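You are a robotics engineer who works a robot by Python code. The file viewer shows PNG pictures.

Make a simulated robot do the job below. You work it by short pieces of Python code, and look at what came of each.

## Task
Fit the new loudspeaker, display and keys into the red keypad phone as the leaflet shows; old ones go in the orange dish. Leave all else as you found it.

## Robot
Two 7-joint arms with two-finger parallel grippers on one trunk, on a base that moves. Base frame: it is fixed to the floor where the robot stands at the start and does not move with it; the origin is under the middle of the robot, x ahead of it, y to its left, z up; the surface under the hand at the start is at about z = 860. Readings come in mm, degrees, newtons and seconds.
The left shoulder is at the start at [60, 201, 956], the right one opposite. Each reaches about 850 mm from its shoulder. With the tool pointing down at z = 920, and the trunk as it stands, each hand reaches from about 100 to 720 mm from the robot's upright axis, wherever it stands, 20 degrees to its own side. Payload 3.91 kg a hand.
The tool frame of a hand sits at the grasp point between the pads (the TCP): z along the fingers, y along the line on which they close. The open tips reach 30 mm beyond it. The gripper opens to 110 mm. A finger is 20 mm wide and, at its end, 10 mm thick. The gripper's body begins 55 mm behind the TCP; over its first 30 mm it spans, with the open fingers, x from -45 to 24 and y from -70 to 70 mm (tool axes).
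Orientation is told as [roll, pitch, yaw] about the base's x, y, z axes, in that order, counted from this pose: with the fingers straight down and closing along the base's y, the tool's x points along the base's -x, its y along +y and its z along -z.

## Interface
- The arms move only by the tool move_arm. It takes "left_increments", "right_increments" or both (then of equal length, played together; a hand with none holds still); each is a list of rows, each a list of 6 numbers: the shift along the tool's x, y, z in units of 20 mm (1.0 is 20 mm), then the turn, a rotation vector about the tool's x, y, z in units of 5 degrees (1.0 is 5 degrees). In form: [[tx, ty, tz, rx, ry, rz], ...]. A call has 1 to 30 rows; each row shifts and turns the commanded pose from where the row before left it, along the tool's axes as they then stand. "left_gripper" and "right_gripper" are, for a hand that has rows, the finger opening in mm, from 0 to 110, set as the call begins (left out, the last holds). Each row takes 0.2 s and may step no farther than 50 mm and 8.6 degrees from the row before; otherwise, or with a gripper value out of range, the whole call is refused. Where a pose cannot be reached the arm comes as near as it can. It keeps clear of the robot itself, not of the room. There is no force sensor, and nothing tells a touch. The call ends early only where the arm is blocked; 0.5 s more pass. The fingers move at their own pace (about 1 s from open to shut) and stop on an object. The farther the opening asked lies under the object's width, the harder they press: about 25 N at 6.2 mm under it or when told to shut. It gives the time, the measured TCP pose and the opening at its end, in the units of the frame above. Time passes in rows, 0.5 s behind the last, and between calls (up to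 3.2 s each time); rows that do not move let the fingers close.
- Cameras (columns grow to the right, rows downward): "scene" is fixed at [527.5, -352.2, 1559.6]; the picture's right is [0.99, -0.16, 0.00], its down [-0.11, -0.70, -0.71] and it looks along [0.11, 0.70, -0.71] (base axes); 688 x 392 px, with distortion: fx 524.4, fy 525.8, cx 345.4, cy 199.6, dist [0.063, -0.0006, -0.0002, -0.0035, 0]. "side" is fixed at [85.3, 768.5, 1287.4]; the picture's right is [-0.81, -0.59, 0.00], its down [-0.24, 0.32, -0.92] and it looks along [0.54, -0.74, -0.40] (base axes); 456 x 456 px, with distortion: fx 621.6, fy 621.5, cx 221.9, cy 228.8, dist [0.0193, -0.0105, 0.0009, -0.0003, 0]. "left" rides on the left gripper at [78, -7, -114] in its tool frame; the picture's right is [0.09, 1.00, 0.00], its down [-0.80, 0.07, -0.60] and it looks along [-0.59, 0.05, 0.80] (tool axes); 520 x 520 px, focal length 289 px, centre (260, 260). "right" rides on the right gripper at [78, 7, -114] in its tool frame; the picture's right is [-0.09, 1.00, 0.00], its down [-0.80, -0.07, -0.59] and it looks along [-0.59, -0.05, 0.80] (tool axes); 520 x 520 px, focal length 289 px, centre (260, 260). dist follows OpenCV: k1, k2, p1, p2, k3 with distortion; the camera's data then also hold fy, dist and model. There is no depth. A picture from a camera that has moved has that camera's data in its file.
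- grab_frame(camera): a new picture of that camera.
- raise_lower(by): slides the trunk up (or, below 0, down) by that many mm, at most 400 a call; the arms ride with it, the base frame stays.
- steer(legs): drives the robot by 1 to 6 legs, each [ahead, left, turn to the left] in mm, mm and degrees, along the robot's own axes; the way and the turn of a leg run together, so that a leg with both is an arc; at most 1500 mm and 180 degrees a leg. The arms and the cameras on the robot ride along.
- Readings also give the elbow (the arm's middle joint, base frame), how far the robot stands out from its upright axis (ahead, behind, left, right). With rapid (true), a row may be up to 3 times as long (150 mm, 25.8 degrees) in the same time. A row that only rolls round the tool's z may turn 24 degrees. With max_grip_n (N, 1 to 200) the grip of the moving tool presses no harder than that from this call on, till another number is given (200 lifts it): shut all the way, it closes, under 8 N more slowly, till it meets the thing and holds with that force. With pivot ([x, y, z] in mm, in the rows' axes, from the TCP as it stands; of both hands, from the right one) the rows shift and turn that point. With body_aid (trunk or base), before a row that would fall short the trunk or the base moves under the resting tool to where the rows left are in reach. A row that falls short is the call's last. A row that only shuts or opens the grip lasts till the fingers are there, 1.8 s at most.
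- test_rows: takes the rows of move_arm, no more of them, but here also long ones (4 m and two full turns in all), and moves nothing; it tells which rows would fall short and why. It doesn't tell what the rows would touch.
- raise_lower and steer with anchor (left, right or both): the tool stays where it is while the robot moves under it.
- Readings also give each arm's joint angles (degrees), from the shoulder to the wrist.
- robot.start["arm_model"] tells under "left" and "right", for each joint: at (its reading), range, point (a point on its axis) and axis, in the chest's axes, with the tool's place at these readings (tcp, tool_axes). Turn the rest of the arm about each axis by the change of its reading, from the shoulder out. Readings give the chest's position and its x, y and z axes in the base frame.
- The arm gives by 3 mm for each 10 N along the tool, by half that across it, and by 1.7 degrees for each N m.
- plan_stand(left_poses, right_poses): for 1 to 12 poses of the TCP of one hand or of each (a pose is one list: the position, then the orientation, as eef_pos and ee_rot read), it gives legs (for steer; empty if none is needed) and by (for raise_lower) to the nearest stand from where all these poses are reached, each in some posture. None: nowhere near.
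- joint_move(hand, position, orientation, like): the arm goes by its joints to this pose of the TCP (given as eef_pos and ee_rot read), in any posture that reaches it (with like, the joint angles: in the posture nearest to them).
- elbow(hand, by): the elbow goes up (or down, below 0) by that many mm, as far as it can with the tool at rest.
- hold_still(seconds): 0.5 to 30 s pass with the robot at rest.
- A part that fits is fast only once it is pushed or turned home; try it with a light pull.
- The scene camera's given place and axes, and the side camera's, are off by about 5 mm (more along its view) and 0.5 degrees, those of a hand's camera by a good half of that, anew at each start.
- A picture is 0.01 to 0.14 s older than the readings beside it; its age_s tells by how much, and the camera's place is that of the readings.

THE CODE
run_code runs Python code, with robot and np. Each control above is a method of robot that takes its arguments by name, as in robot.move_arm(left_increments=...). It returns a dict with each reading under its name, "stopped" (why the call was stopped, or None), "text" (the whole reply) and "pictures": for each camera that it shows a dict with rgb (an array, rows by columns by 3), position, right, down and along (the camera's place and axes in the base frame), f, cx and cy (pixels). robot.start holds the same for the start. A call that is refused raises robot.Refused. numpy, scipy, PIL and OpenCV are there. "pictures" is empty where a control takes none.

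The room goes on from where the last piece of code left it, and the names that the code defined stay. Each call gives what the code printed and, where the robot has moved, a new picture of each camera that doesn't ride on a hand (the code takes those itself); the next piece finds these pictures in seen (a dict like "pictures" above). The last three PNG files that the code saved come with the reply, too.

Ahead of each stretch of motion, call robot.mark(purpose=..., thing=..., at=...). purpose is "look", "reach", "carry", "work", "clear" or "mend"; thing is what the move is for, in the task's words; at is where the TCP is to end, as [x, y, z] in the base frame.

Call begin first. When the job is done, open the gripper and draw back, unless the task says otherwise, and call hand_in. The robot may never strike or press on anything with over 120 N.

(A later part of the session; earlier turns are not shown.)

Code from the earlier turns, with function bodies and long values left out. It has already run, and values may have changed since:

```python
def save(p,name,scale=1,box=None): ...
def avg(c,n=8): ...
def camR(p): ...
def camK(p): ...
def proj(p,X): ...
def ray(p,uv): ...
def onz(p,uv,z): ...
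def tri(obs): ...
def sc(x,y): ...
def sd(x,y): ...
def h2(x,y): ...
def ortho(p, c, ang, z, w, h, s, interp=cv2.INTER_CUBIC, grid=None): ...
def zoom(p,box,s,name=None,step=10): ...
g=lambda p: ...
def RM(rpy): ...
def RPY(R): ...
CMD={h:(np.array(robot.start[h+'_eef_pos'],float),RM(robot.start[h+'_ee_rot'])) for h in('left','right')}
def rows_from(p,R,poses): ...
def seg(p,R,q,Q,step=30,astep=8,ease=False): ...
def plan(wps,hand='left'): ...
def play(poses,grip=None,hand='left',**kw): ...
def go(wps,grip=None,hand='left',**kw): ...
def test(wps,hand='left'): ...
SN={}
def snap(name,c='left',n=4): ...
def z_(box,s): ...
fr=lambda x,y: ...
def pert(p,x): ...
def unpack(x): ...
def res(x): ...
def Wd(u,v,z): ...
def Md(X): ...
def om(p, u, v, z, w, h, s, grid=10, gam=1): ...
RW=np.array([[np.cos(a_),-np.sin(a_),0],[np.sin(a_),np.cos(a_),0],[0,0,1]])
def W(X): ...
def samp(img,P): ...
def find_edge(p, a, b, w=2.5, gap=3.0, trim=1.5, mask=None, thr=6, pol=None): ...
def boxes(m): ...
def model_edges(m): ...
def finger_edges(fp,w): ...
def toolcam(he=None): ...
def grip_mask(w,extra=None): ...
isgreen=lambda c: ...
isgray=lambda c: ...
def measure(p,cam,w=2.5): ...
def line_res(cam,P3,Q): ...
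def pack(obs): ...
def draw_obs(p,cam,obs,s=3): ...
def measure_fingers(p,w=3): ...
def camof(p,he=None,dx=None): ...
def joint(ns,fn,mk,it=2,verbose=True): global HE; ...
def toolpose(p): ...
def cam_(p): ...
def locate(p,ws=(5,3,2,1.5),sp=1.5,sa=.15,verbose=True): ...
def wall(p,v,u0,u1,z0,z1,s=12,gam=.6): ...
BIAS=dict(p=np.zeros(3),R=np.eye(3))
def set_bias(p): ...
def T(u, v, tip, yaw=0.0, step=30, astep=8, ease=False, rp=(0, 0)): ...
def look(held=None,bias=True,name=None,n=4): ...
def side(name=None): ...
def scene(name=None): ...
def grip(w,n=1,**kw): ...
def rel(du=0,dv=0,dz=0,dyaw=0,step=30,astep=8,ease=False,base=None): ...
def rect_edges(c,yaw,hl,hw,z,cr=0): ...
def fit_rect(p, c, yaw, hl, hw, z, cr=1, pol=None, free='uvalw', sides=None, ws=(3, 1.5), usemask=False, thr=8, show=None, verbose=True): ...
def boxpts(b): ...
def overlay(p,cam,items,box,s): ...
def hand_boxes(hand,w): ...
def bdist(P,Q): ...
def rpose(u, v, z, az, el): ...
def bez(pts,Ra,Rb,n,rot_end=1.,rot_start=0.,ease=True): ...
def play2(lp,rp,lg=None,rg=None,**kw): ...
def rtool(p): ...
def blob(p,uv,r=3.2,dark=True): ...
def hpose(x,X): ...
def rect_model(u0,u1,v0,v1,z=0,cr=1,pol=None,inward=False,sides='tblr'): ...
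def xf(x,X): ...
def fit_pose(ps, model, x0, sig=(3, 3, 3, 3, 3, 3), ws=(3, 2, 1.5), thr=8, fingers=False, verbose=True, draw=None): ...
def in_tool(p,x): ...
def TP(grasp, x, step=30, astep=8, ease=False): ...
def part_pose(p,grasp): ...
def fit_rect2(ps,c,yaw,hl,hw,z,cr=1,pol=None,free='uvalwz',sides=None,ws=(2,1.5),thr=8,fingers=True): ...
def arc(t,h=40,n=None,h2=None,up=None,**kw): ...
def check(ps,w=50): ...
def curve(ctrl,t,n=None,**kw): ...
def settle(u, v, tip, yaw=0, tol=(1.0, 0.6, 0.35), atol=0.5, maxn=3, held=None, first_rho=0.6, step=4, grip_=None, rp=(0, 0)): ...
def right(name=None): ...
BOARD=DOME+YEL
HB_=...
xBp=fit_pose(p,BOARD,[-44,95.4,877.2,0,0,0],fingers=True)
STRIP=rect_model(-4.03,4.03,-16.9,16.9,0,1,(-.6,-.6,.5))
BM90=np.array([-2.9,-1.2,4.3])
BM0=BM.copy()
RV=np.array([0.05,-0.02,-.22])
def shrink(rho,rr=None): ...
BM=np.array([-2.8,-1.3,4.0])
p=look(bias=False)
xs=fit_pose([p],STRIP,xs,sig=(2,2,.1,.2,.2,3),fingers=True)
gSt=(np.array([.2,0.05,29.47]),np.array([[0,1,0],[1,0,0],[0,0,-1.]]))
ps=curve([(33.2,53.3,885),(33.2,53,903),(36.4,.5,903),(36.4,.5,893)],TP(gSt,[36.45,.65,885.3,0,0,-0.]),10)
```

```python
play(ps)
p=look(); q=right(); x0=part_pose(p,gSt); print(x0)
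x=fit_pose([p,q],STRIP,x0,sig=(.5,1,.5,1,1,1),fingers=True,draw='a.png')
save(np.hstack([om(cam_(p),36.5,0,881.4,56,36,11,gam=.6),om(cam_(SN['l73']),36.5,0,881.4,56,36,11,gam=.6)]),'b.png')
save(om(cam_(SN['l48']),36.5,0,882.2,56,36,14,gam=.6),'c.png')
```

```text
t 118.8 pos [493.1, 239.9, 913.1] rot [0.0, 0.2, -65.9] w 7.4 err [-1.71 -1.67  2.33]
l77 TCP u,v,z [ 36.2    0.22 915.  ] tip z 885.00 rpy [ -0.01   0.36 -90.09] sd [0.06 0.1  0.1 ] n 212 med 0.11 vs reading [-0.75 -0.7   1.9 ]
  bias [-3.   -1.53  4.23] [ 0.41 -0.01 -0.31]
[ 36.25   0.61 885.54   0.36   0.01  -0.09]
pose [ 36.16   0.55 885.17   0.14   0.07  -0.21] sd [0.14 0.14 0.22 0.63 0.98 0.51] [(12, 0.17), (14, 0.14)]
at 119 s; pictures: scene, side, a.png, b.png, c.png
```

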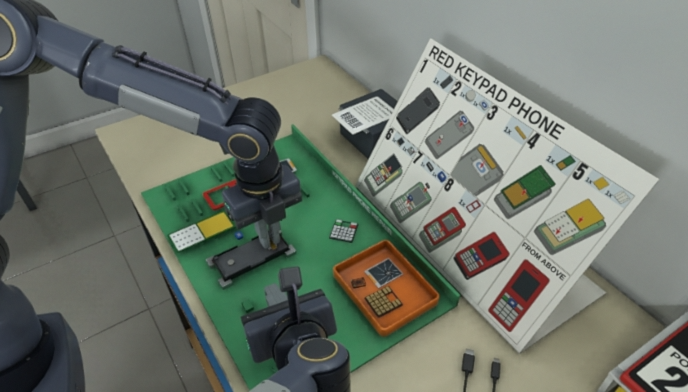

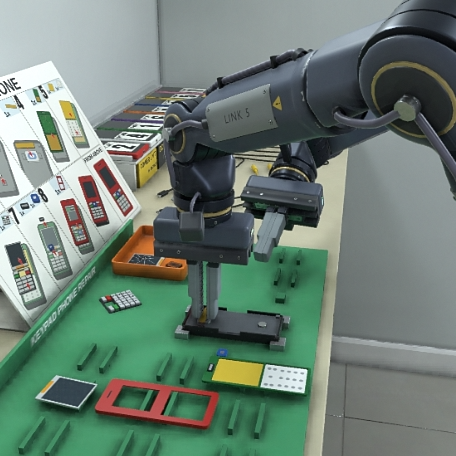

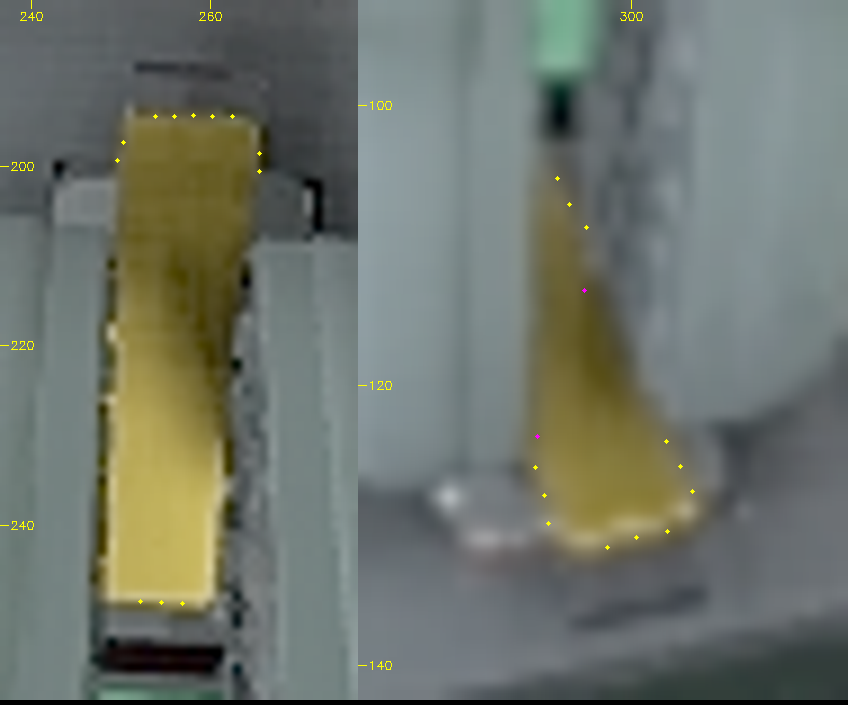

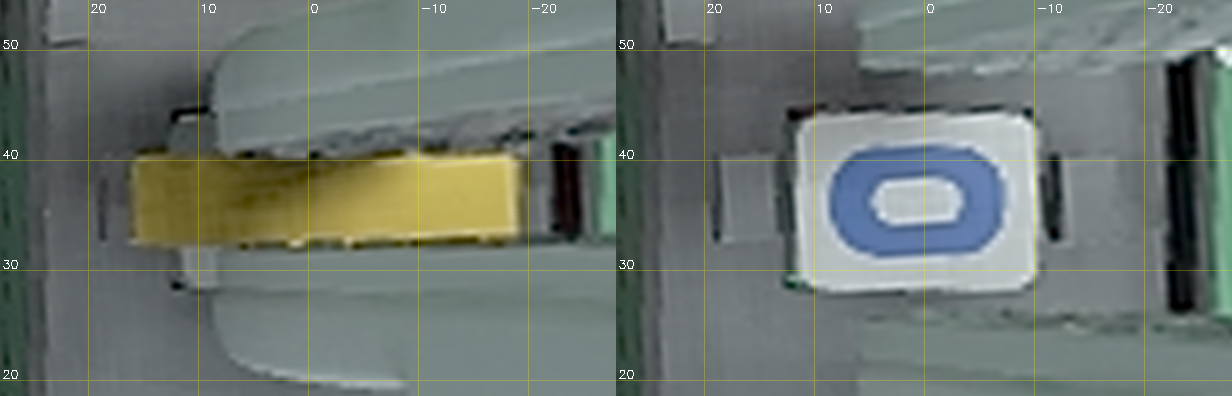

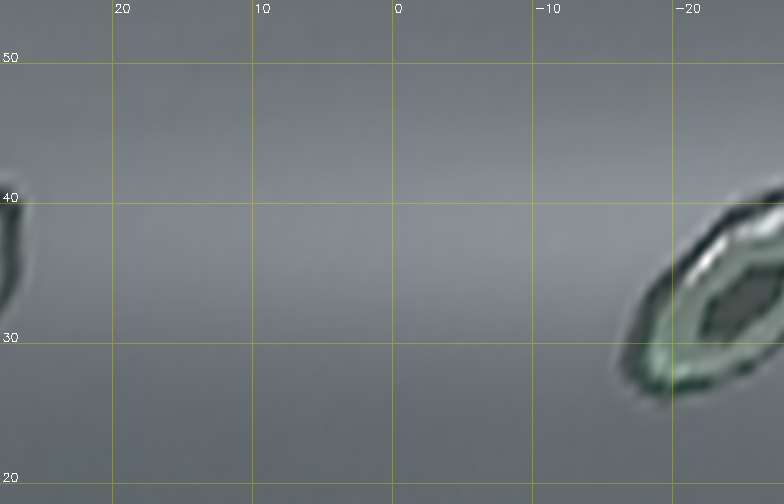

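```python
shrink(.85)
go([TP(gSt,[36.55,.6,882.2,0,0,0],step=1.7)])
p=look(bias=False); q=right(); x0=part_pose(p,gSt); print(x0)
x=fit_pose([p,q],STRIP,x0,sig=(.5,1,.5,1,1,1),fingers=True,draw='a.png')
save(np.hstack([om(cam_(p),36.5,0,882.2,56,36,11,gam=.6)]),'b.png')
```

```text
t 119.7 pos [493.7, 239.5, 909.8] rot [0.0, -0.1, -65.9] w 7.4 err [-1.3  -2.31  2.33]
l78 TCP u,v,z [ 36.47   0.47 911.76] tip z 881.76 rpy [  0.01  -0.01 -90.04] sd [0.06 0.09 0.09] n 214 med 0.09 vs reading [-0.87  0.16  1.96]
[ 36.53   0.66 882.29  -0.01  -0.01  -0.04]
pose [ 36.44   0.52 882.76  -0.38   0.05  -0.14] sd [0.15 0.14 0.22 0.61 0.99 0.54] [(12, 0.13), (11, 0.15)]
at 120 s; pictures: scene, side, a.png, b.png
```

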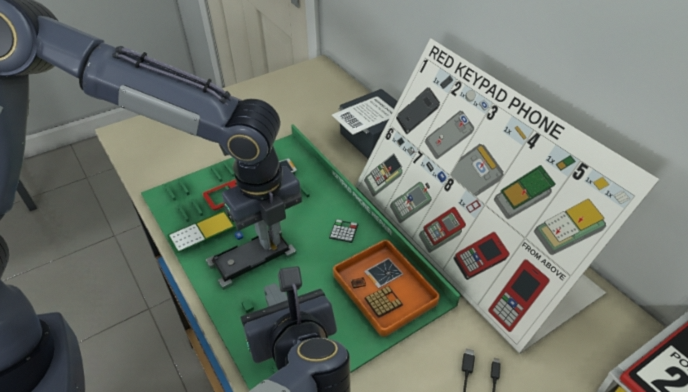

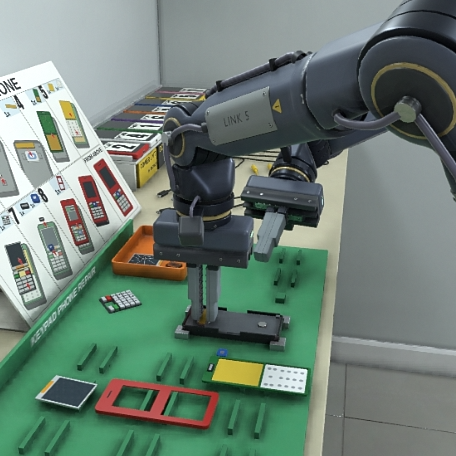

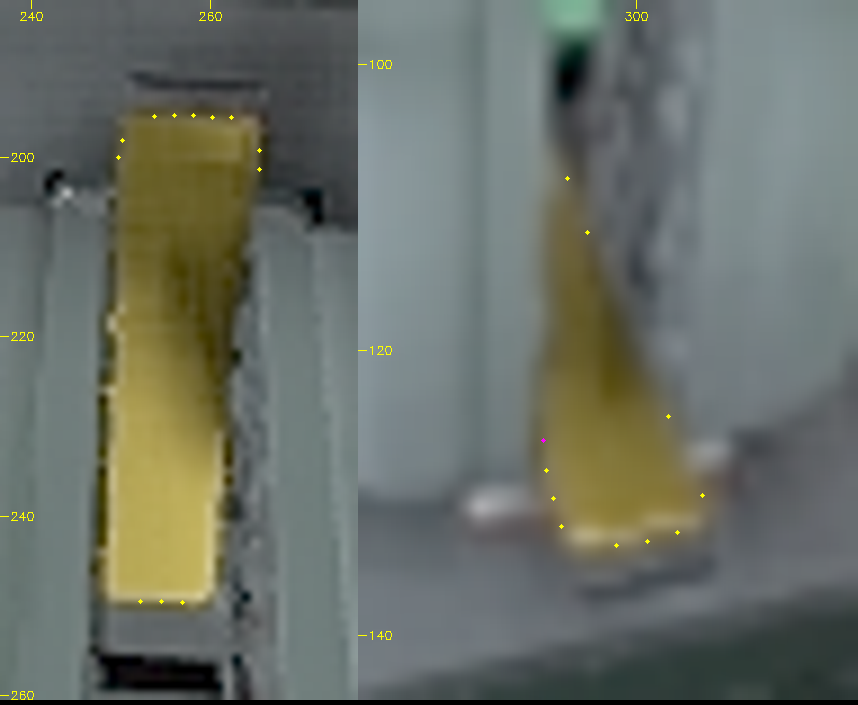

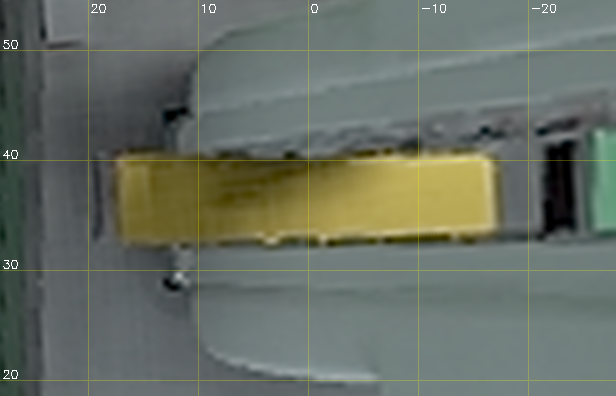

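```python
robot.mark(purpose='clear',thing='gold strip',at=W([36.4,.5,928]).tolist())
a=CMD['left']; play([a,a,(a[0]+[0,0,5],a[1]),(a[0]+[0,0,16],a[1])],grip=12)
p=look(); q=right()
x=fit_pose([p,q],STRIP,[36.5,.55,882.2,0,0,0],sig=(1,1,1,2,2,2),fingers=True,draw='a.png')
print(xBp)
save(g(q),'b.png',1.6)
save(om(cam_(p),0,0,881,70,135,7,gam=.6),'c.png')
```

```text
t 121.5 pos [493.7, 238.2, 925.2] rot [-0.1, -0.1, -65.9] w 12.3 err [-1.3  -3.61  1.73]
l79 TCP u,v,z [ 36.69  -0.42 927.08] tip z 897.08 rpy [ -0.03   0.01 -90.07] sd [0.07 0.11 0.1 ] n 216 med 0.08 vs reading [-0.12  0.46  1.88]
  bias [-2.78 -2.31  3.61] [ 0.24  0.02 -0.33]
pose [ 36.53   0.57 882.27   0.74   0.63  -0.14] sd [0.05 0.13 0.23 0.67 1.84 0.31] [(45, 0.15), (20, 0.32)]
[-44.11  95.69 877.39  -0.08   0.05  -0.11]
at 122 s; pictures: scene, side, a.png, b.png, c.png
```

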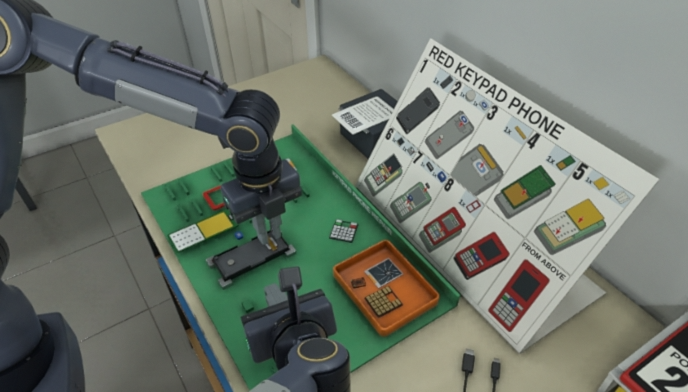

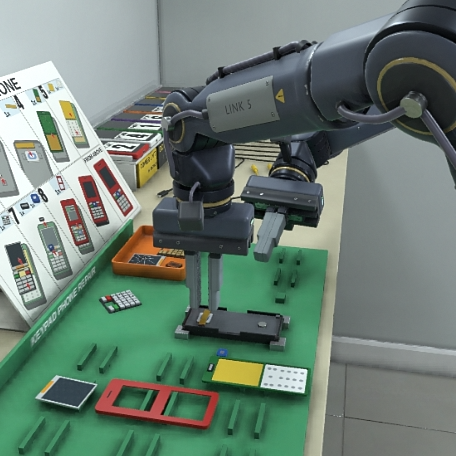

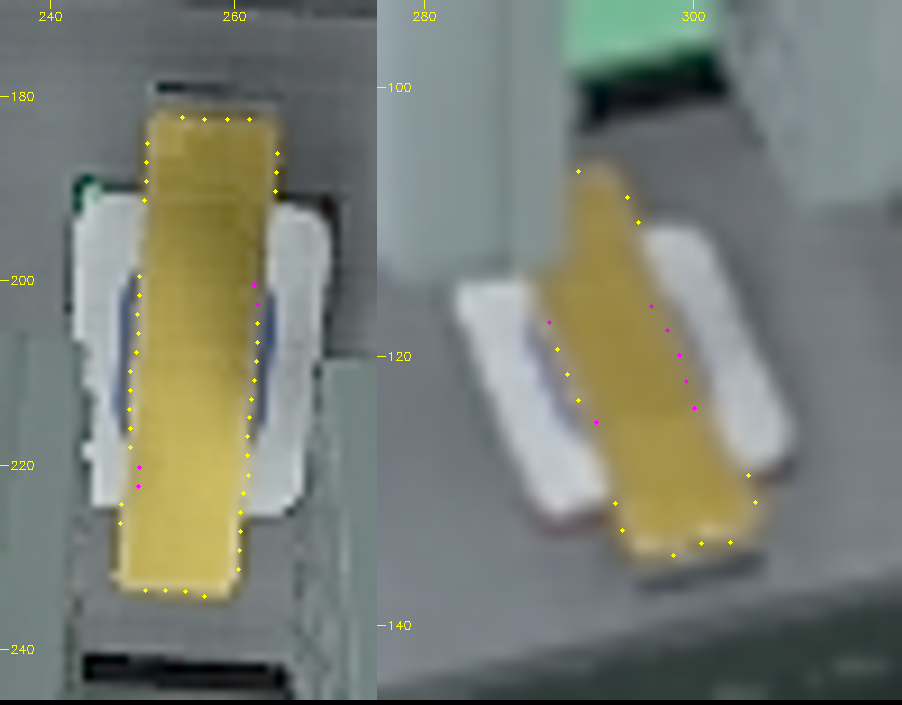

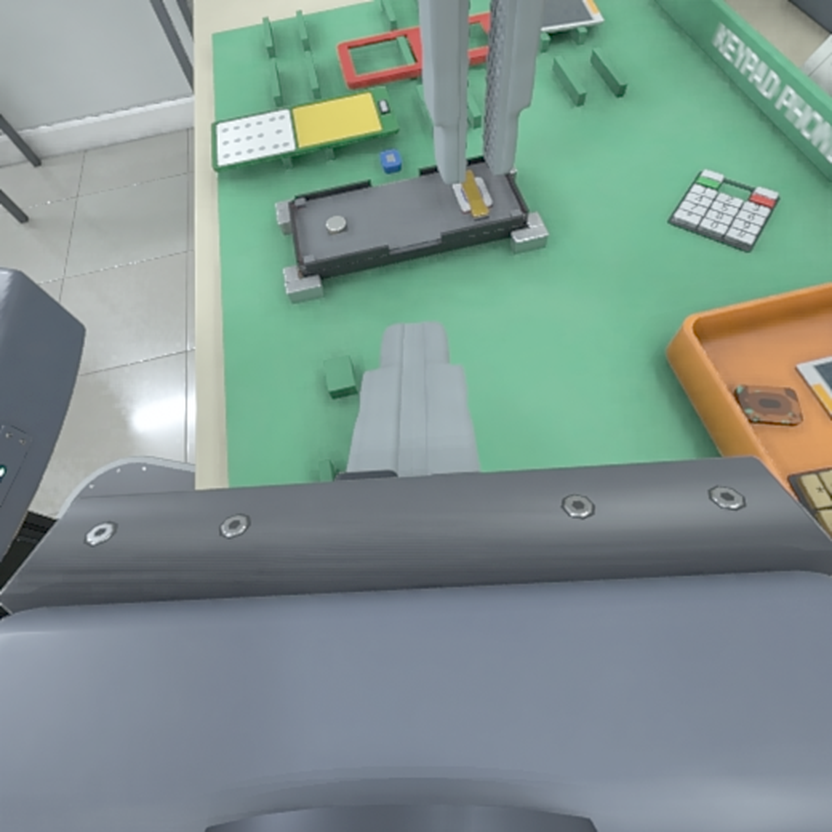

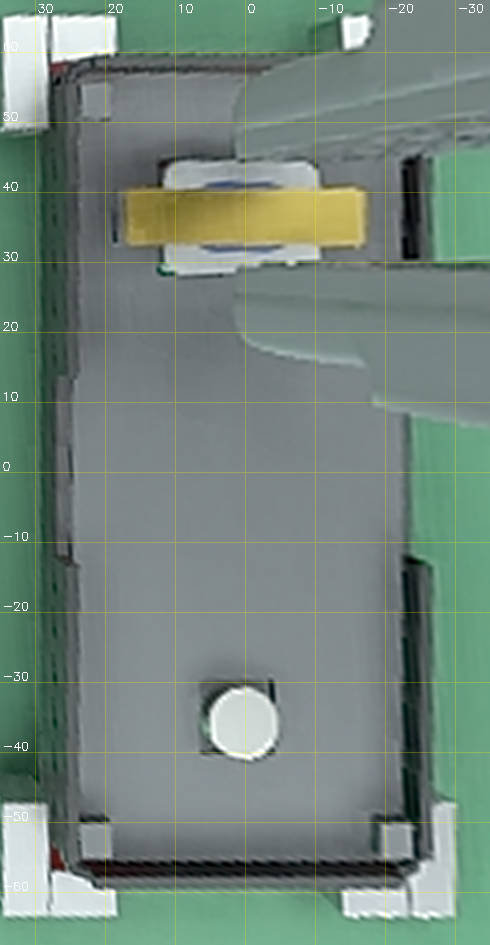

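```python
def corners(p,z,s=22,gam=.5,w=16):
    c=cam_(p)
    return np.vstack([np.hstack([om(c,u,v,z,w,w,s,grid=2,gam=gam) for v in(23,-22)]) for u in(54,-53)])
save(corners(SN['l79'],882.5),'a.png')
save(corners(SN['l70'],882.5),'b.png')
for k in ['l44','l45','l46','l47','l48','l49','l50','l51','l52','l53','l54']: print(k,SN[k]['m'])
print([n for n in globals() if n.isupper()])
```

```text
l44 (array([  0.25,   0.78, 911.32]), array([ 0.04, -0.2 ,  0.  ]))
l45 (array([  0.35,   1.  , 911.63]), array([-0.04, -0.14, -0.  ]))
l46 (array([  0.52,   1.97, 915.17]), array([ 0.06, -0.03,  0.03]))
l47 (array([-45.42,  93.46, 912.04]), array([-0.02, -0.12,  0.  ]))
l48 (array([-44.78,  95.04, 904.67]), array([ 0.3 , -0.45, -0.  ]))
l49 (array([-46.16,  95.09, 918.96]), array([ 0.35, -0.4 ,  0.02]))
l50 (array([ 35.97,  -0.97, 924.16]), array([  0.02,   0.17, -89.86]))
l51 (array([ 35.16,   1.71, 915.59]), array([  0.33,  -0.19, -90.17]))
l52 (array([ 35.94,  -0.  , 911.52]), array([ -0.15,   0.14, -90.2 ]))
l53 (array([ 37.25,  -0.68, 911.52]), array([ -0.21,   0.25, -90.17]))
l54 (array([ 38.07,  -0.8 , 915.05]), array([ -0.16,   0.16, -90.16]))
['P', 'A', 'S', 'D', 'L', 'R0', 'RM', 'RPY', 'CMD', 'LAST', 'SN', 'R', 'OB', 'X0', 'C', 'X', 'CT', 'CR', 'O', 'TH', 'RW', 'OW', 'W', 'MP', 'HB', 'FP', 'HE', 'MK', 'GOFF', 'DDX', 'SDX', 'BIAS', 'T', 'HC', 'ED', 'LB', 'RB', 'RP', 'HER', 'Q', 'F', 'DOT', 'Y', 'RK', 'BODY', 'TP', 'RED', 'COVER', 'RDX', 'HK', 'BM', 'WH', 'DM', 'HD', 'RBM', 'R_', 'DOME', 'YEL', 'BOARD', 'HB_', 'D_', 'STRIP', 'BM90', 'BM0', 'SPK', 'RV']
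at 122 s; pictures: a.png, b.png
```

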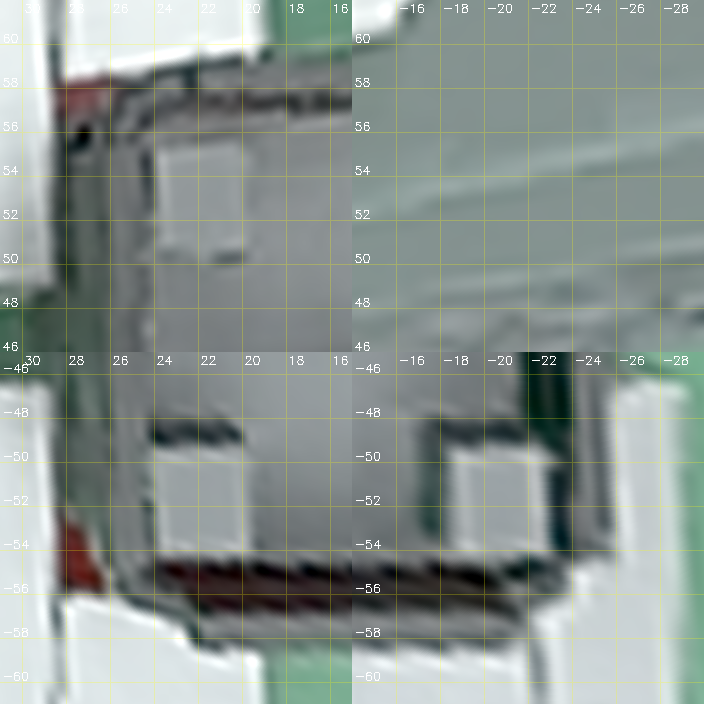

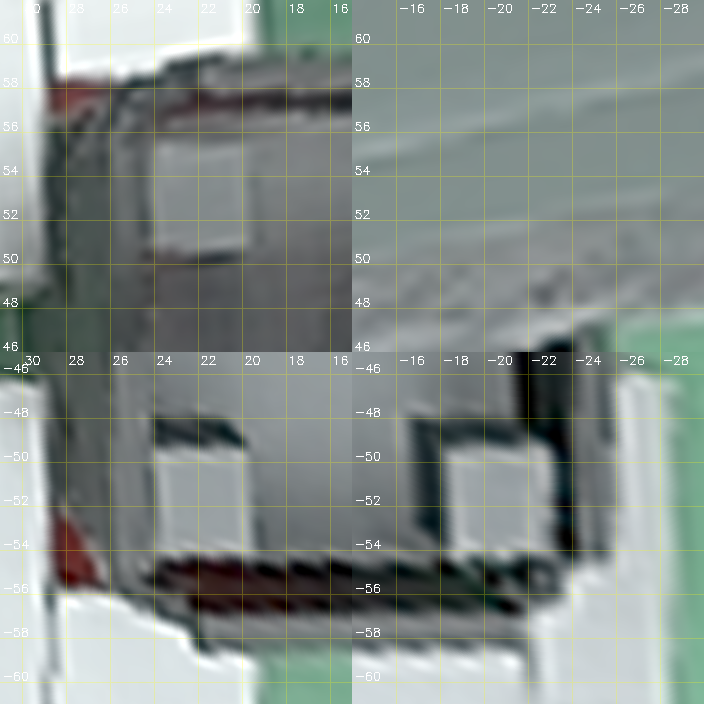

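```python
print(BM0,BM90,RV)
robot.mark(purpose='reach',thing='board',at=W([-44.1,95.7,904.7]).tolist())
BM=np.array(BM0,float); 
a0=Md(CMD['left'][0]+BIAS['p'])
shrink(0.)
ps=curve([(30,10,915),(-44,96,925),(-44.1,95.7,900)],T(-44.3,95.7,882,0),17,rot_start=0.0,rot_end=.92)
print([np.round(Md(a+BIAS['p'])-[0,0,30],0) for a,b in ps])
ok=check(ps,55)
```

```text
[-2.  -0.9  3.4] [-2.9 -1.2  4.3] [ 0.05 -0.02 -0.22]
[array([ 36.,   2., 899.]), array([ 34.,   5., 901.]), array([ 30.,  10., 904.]), array([ 23.,  18., 907.]), array([ 15.,  28., 910.]), array([  5.,  39., 912.]), array([ -6.,  51., 913.]), array([-16.,  63., 913.]), array([-25.,  73., 911.]), array([-32.,  82., 908.]), array([-37.,  88., 904.]), array([-41.,  92., 900.]), array([-43.,  94., 895.]), array([-44.,  95., 891.]), array([-44.,  96., 887.]), array([-44.,  96., 884.]), array([-44.,  96., 882.])]
gap to right hand 96; every row is in reach
at 122 s; pictures: scene, side
```

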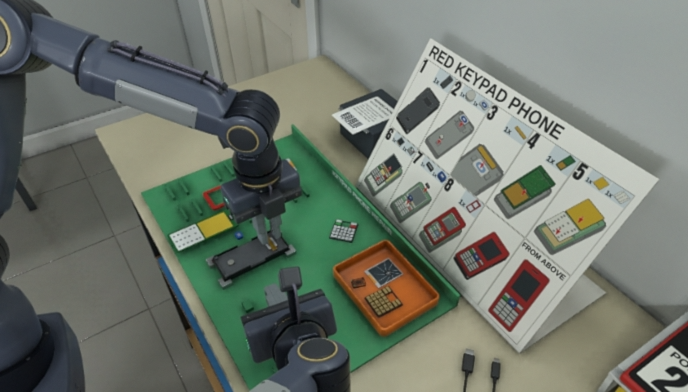

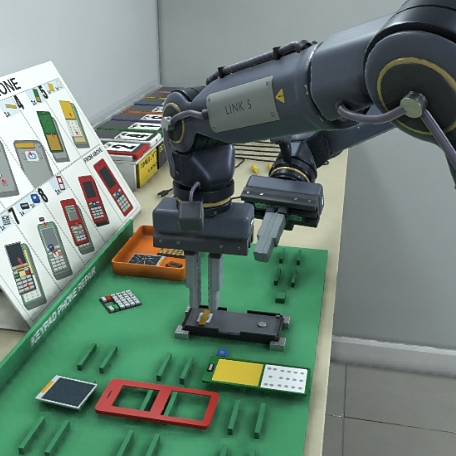

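```python
play(ps,grip=55)
p=look(); q=right()
xB=fit_pose([p],BOARD,xBp,sig=(2,2,.3,.5,.5,2),fingers=True,draw='a.png')
save(g(p),'b.png',1.6)
save(om(cam_(p),-44,95.7,876.8,70,135,7,gam=.6),'c.png')
```

```text
t 125.2 pos [380.1, 292.3, 909.6] rot [0.1, 0.0, 24.5] w 55.0 err [-1.73 -2.87  1.  ]
l80 TCP u,v,z [-43.68  95.56 911.61] tip z 881.61 rpy [0.07 0.06 0.24] sd [0.09 0.12 0.12] n 197 med 0.17 vs reading [1.37 0.89 2.01]
  bias [-1.38 -1.04  3.01] [0.12 0.04 0.02]
pose [-44.03  95.78 877.21  -0.15  -0.04  -0.14] sd [0.05 0.03 0.1  0.29 0.12 0.05] [(272, 0.15)]
at 125 s; pictures: scene, side, a.png, b.png, c.png
```

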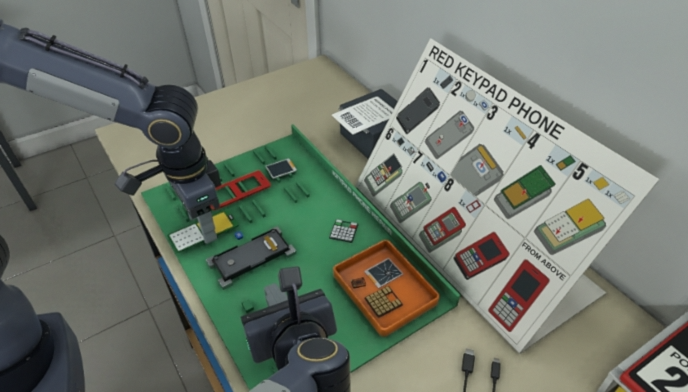

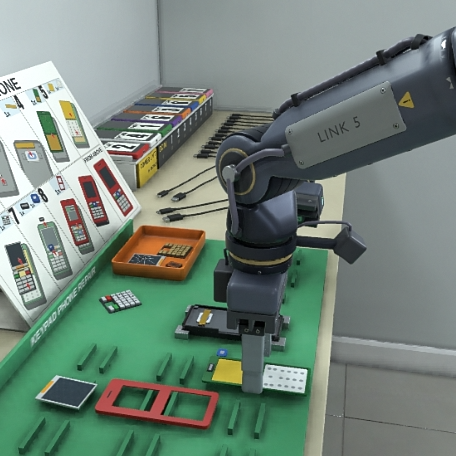

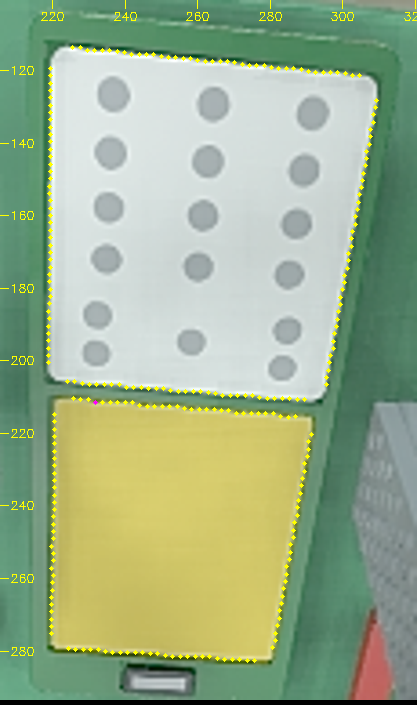

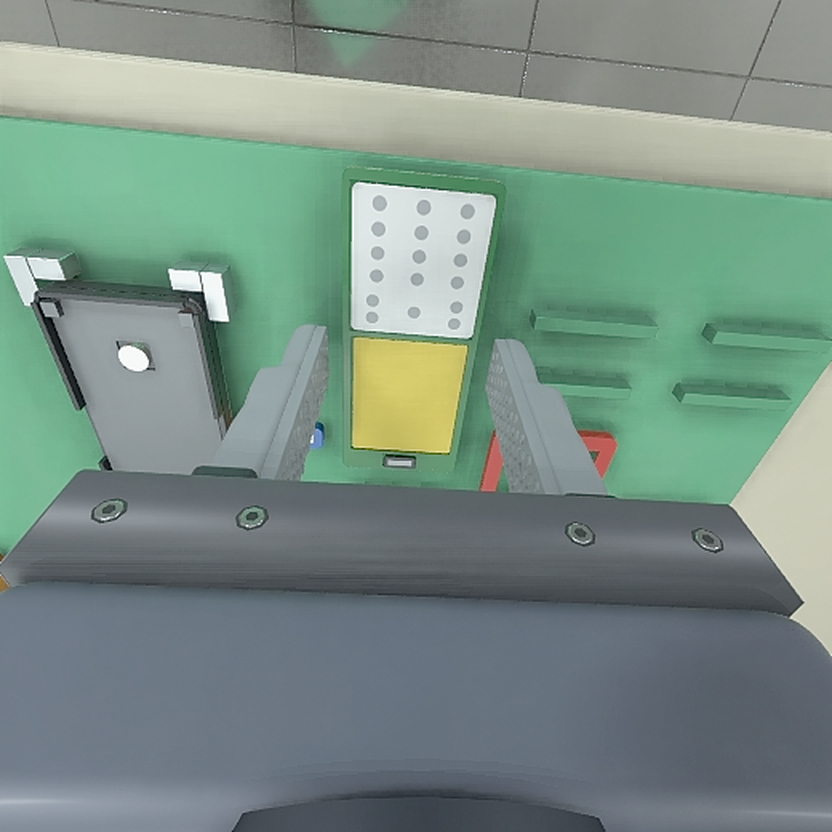

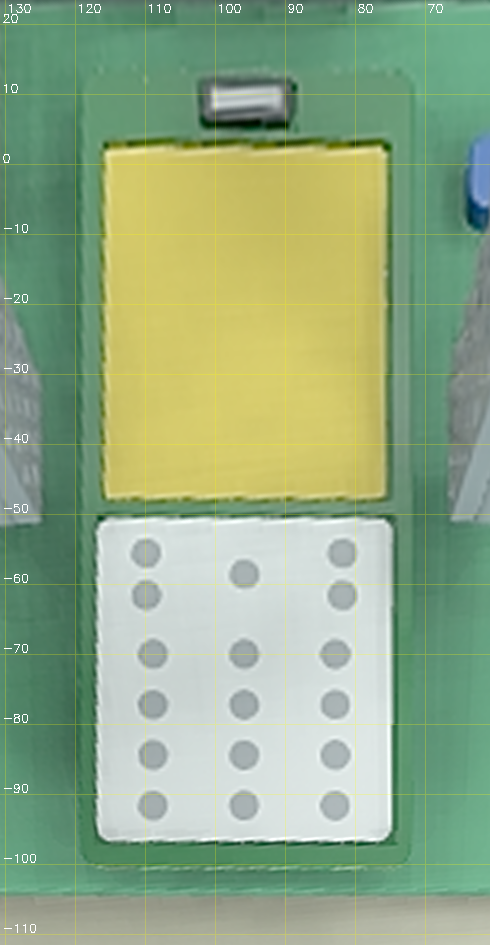

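```python
shrink(.7)
go([T(-44.0,95.77,874.6,-.14,step=3.6)])
p=look()
```

```text
t 125.8 pos [380.3, 293.0, 901.9] rot [0.1, 0.1, 23.9] w 55.0 err [-1.34 -2.27  0.43]
l81 TCP u,v,z [-43.89  96.   904.07] tip z 874.07 rpy [ 0.03  0.14 -0.37] sd [0.08 0.12 0.12] n 187 med 0.17 vs reading [0.69 0.76 2.17]
  bias [-1.46 -0.77  2.6 ] [ 0.11  0.14 -0.34]
at 126 s; pictures: scene, side
```

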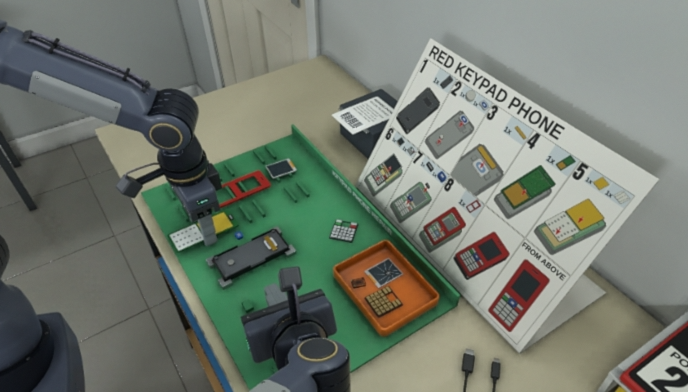

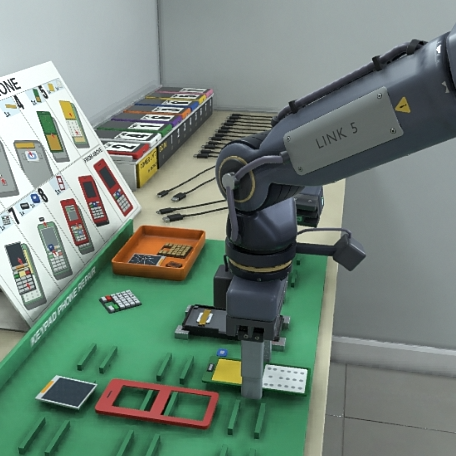

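```python
r=grip(0,max_grip_n=16)
p=look(held=[HB_] if not isinstance(HB_,list) else HB_)
xB=fit_pose([p],BOARD,xB,sig=(2,2,.3,.5,.5,2),fingers=True,draw='a.png')
gB=in_tool(p,xB); print(gB,HB_)
```

```text
t 127.1 pos [379.8, 292.3, 903.1] rot [-0.1, 0.0, 23.9] w 47.0 err [-1.84 -2.97  1.63]
l82 TCP u,v,z [-43.84  95.59 904.65] tip z 874.65 rpy [-0.11  0.02 -0.35] sd [0.08 0.12 0.12] n 194 med 0.19 vs reading [1.48 0.79 1.55]
  bias [-1.41 -1.18  3.18] [-0.03  0.02 -0.33]
pose [-43.89  95.78 877.27   0.01  -0.11  -0.4 ] sd [0.04 0.03 0.09 0.27 0.11 0.04] [(281, 0.12)]
(array([ 0.04,  0.25, 27.38]), array([[-1., -0.,  0.],
       [-0.,  1., -0.],
       [-0., -0., -1.]])) [(-58, 58, -25, 25, 25, 30)]
at 127 s; pictures: scene, side, a.png
```

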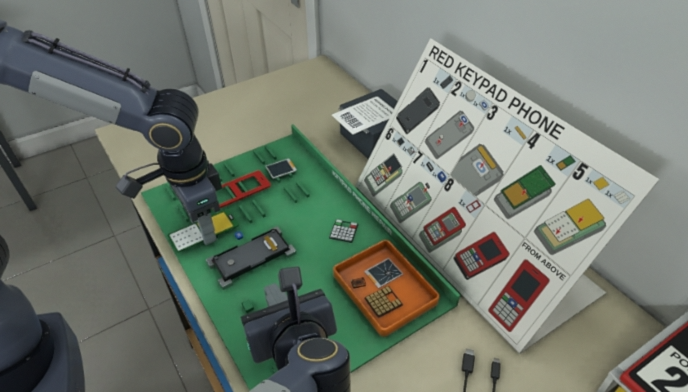

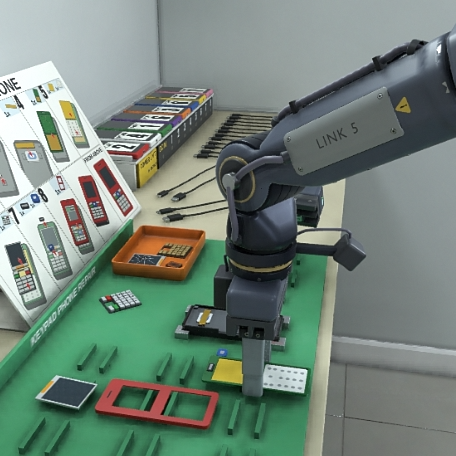

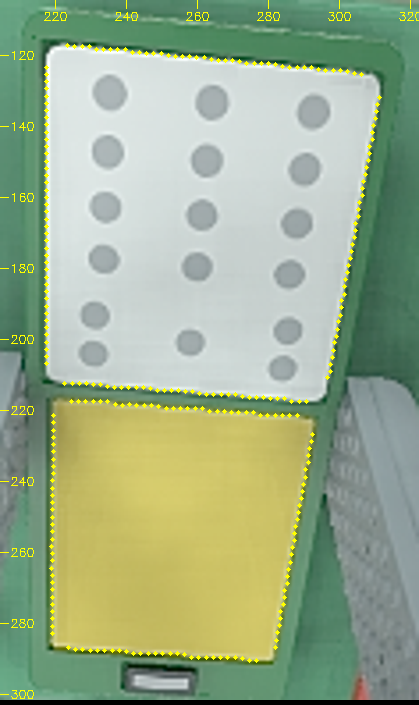

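```python
robot.mark(purpose='carry',thing='board',at=W([.7,.55,911.8]).tolist())
BM=np.array([-2.3,-.9,3.5]); shrink(.2)
ps=curve([(-44,95.6,892),(-40,88,905),(0.7,.55,905),(0.7,.55,895)],TP(gB,[.7,.8,887.6,0,0,0]),12)
print([np.round(Md(a+BIAS['p'])-[0,0,30],0) for a,b in ps])
if check(ps,47):
    play(ps)
    p=look(held=HB_); q=right(); x0=part_pose(p,gB); print(x0)
    x=fit_pose([p],BOARD,x0,sig=(1,1,.3,.5,.5,1),fingers=True)
    save(om(cam_(p),0,0,x[2]-.3,70,135,7,gam=.6),'a.png')
    save(zoom(g(q),(160,80,360,200),5),'b.png')
```

```text
[array([-44.,  96., 878.]), array([-44.,  94., 883.]), array([-41.,  89., 889.]), array([-36.,  80., 894.]), array([-29.,  64., 898.]), array([-20.,  46., 900.]), array([-12.,  27., 899.]), array([ -5.,  13., 897.]), array([ -1.,   5., 894.]), array([  0.,   1., 890.]), array([  1.,   1., 887.]), array([  1.,   1., 885.])]
gap to right hand 65; every row is in reach
t 130.0 pos [459.0, 223.3, 913.8] rot [0.0, 0.0, 24.3] w 47.0 err [-2.73 -3.37  2.26]
l83 TCP u,v,z [ -1.1    0.25 914.83] tip z 884.83 rpy [0.01 0.22 0.11] sd [0.05 0.06 0.07] n 289 med 0.17 vs reading [-0.15  0.66  1.03]
  bias [-4.01 -1.32  3.29] [ 0.17  0.08 -0.17]
[ -1.24   0.5  887.46   0.13   0.09   0.06]
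pose [ -1.23   0.5  887.45   0.2    0.09   0.06] sd [0.04 0.03 0.09 0.27 0.11 0.04] [(281, 0.13)]
at 130 s; pictures: scene, side, a.png, b.png
```

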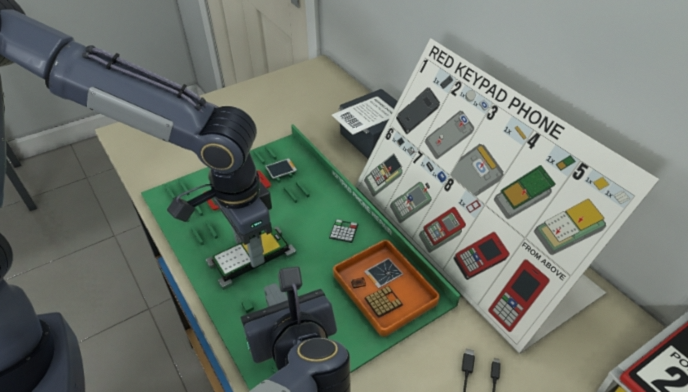

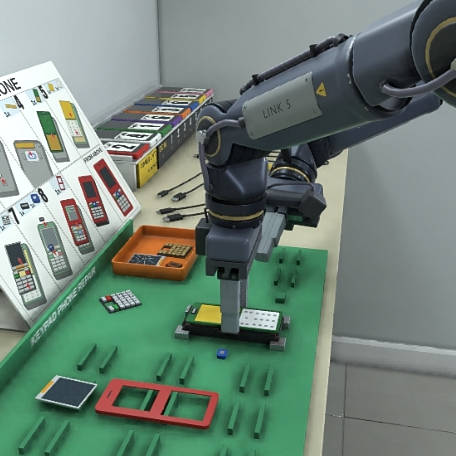

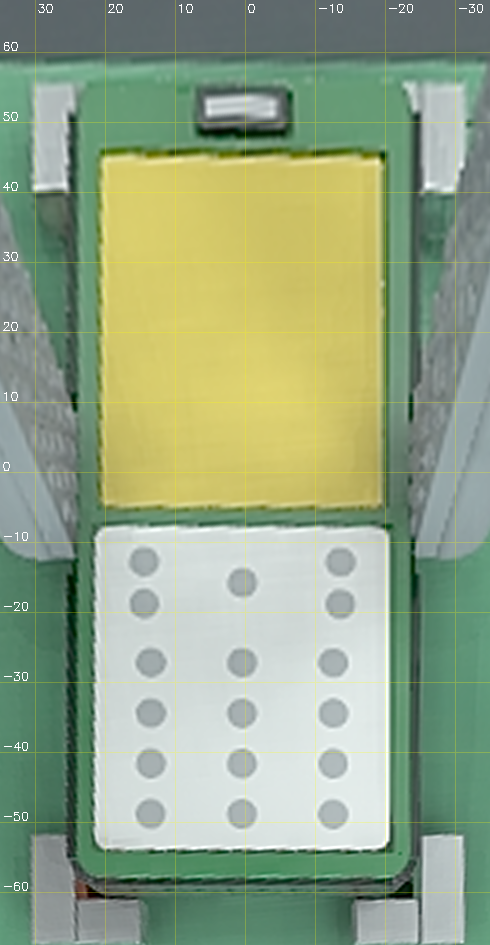

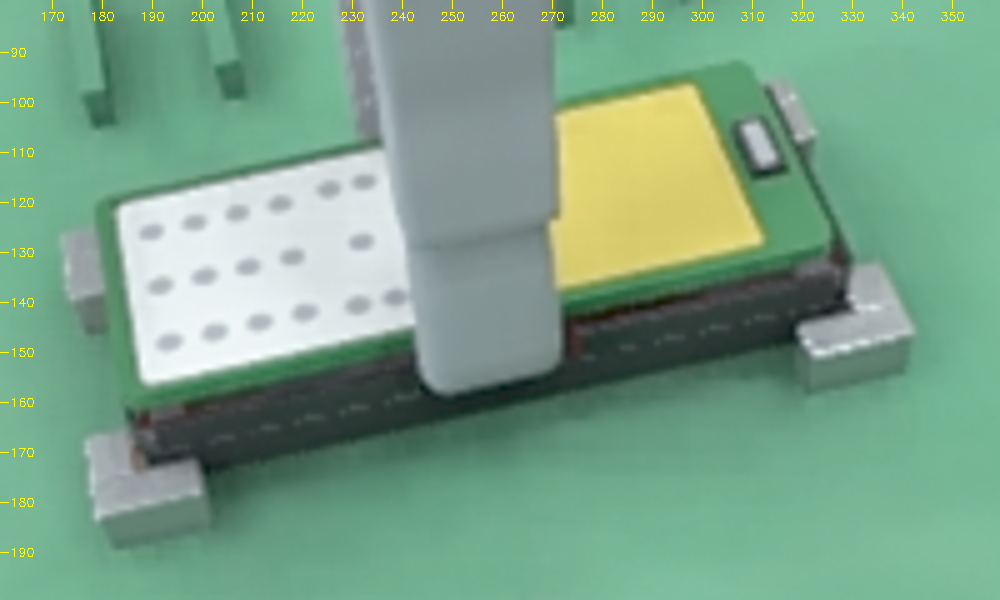

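```python
shrink(.8)
go([TP(gB,[.6,.75,886.0,0,0,0],step=1.5)])
p=look(held=HB_); q=right(); x0=part_pose(p,gB); print(x0)
x=fit_pose([p],BOARD,x0,sig=(1,1,.3,.5,.5,1),fingers=True)
save(om(cam_(p),0,0,x[2]-.3,70,135,7,gam=.6),'a.png')
save(zoom(g(q),(160,80,360,200),5),'b.png')
```

```text
t 130.9 pos [460.8, 224.7, 912.4] rot [0.0, 0.0, 24.3] w 47.0 err [-2.16 -2.77  2.35]
l84 TCP u,v,z [  1.69   0.44 913.39] tip z 883.39 rpy [-0.01  0.17  0.1 ] sd [0.05 0.06 0.09] n 296 med 0.18 vs reading [0.43 0.3  0.99]
  bias [-2.67 -1.36  3.34] [ 0.22  0.08 -0.15]
[  1.57   0.68 886.01   0.11   0.05   0.05]
pose [  1.58   0.68 886.01   0.19   0.06   0.06] sd [0.04 0.03 0.09 0.27 0.11 0.04] [(281, 0.13)]
at 131 s; pictures: scene, side, a.png, b.png
```

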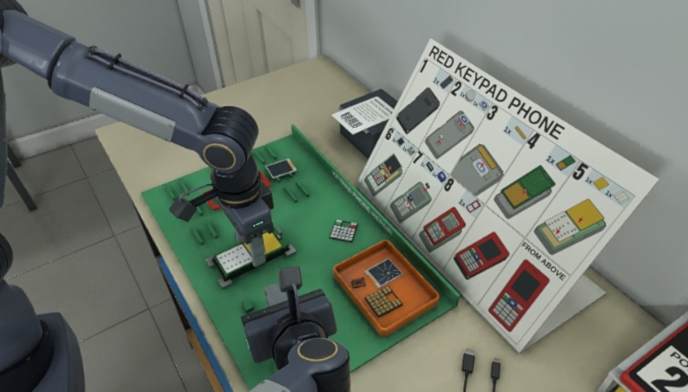

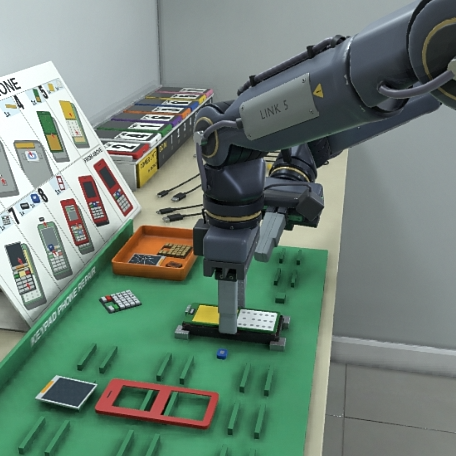

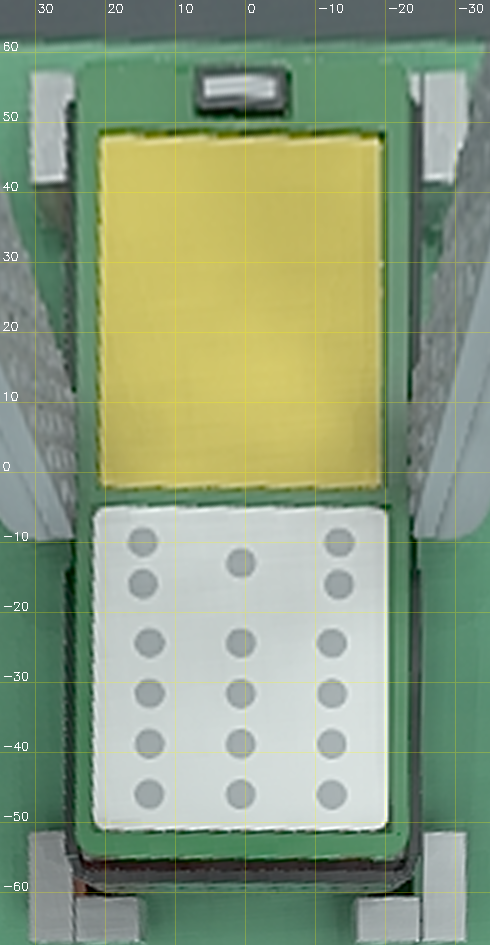

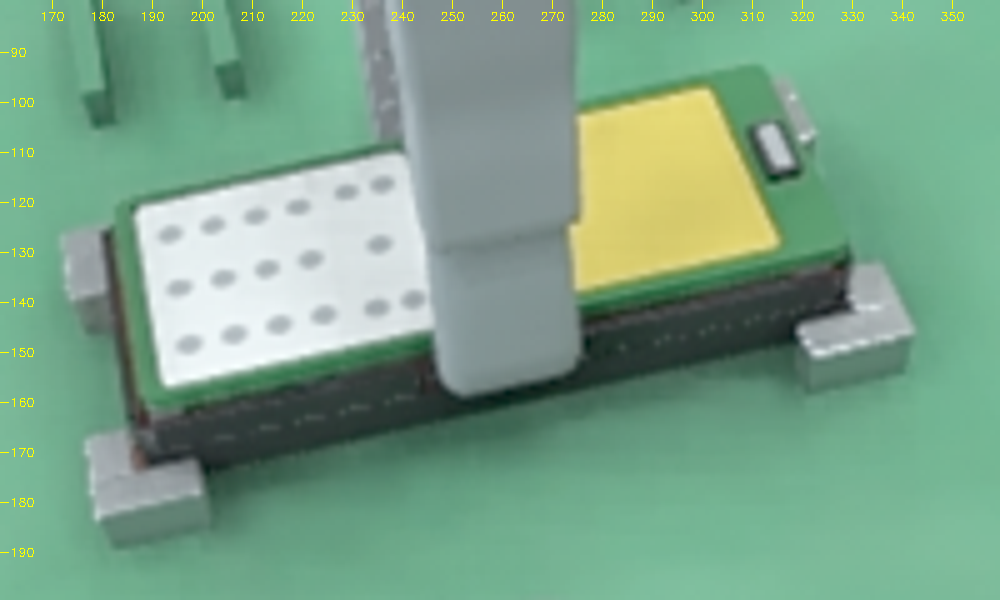

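```python
shrink(.9)
go([TP(gB,[.55,.75,885.6,0,0,0],step=2),TP(gB,[.55,.75,884.2,0,0,0],step=1.5)])
p=look(held=HB_,bias=False); q=right(); x0=part_pose(p,gB); print(x0)
x=fit_pose([p],BOARD,x0,sig=(1,1,.3,.5,.5,1),fingers=True)
save(om(cam_(p),0,0,x[2]-.3,70,135,7,gam=.6),'a.png')
save(zoom(g(q),(160,80,360,200),5),'b.png')
save(zoom(g(SN['r_noDisp']),(160,80,360,200),5),'c.png')
```

```text
t 131.8 pos [460.0, 224.8, 910.4] rot [-0.1, -0.1, 24.4] w 47.0 err [-1.94 -2.3   2.18]
l85 TCP u,v,z [  0.4    0.58 911.52] tip z 881.52 rpy [-0.02  0.16  0.12] sd [0.06 0.06 0.08] n 293 med 0.17 vs reading [-0.18  0.03  1.12]
[  0.29   0.82 884.14   0.09   0.04   0.07]
pose [  0.29   0.82 884.15   0.17   0.05   0.08] sd [0.04 0.03 0.09 0.28 0.11 0.04] [(281, 0.14)]
at 132 s; pictures: scene, side, a.png, b.png, c.png
```

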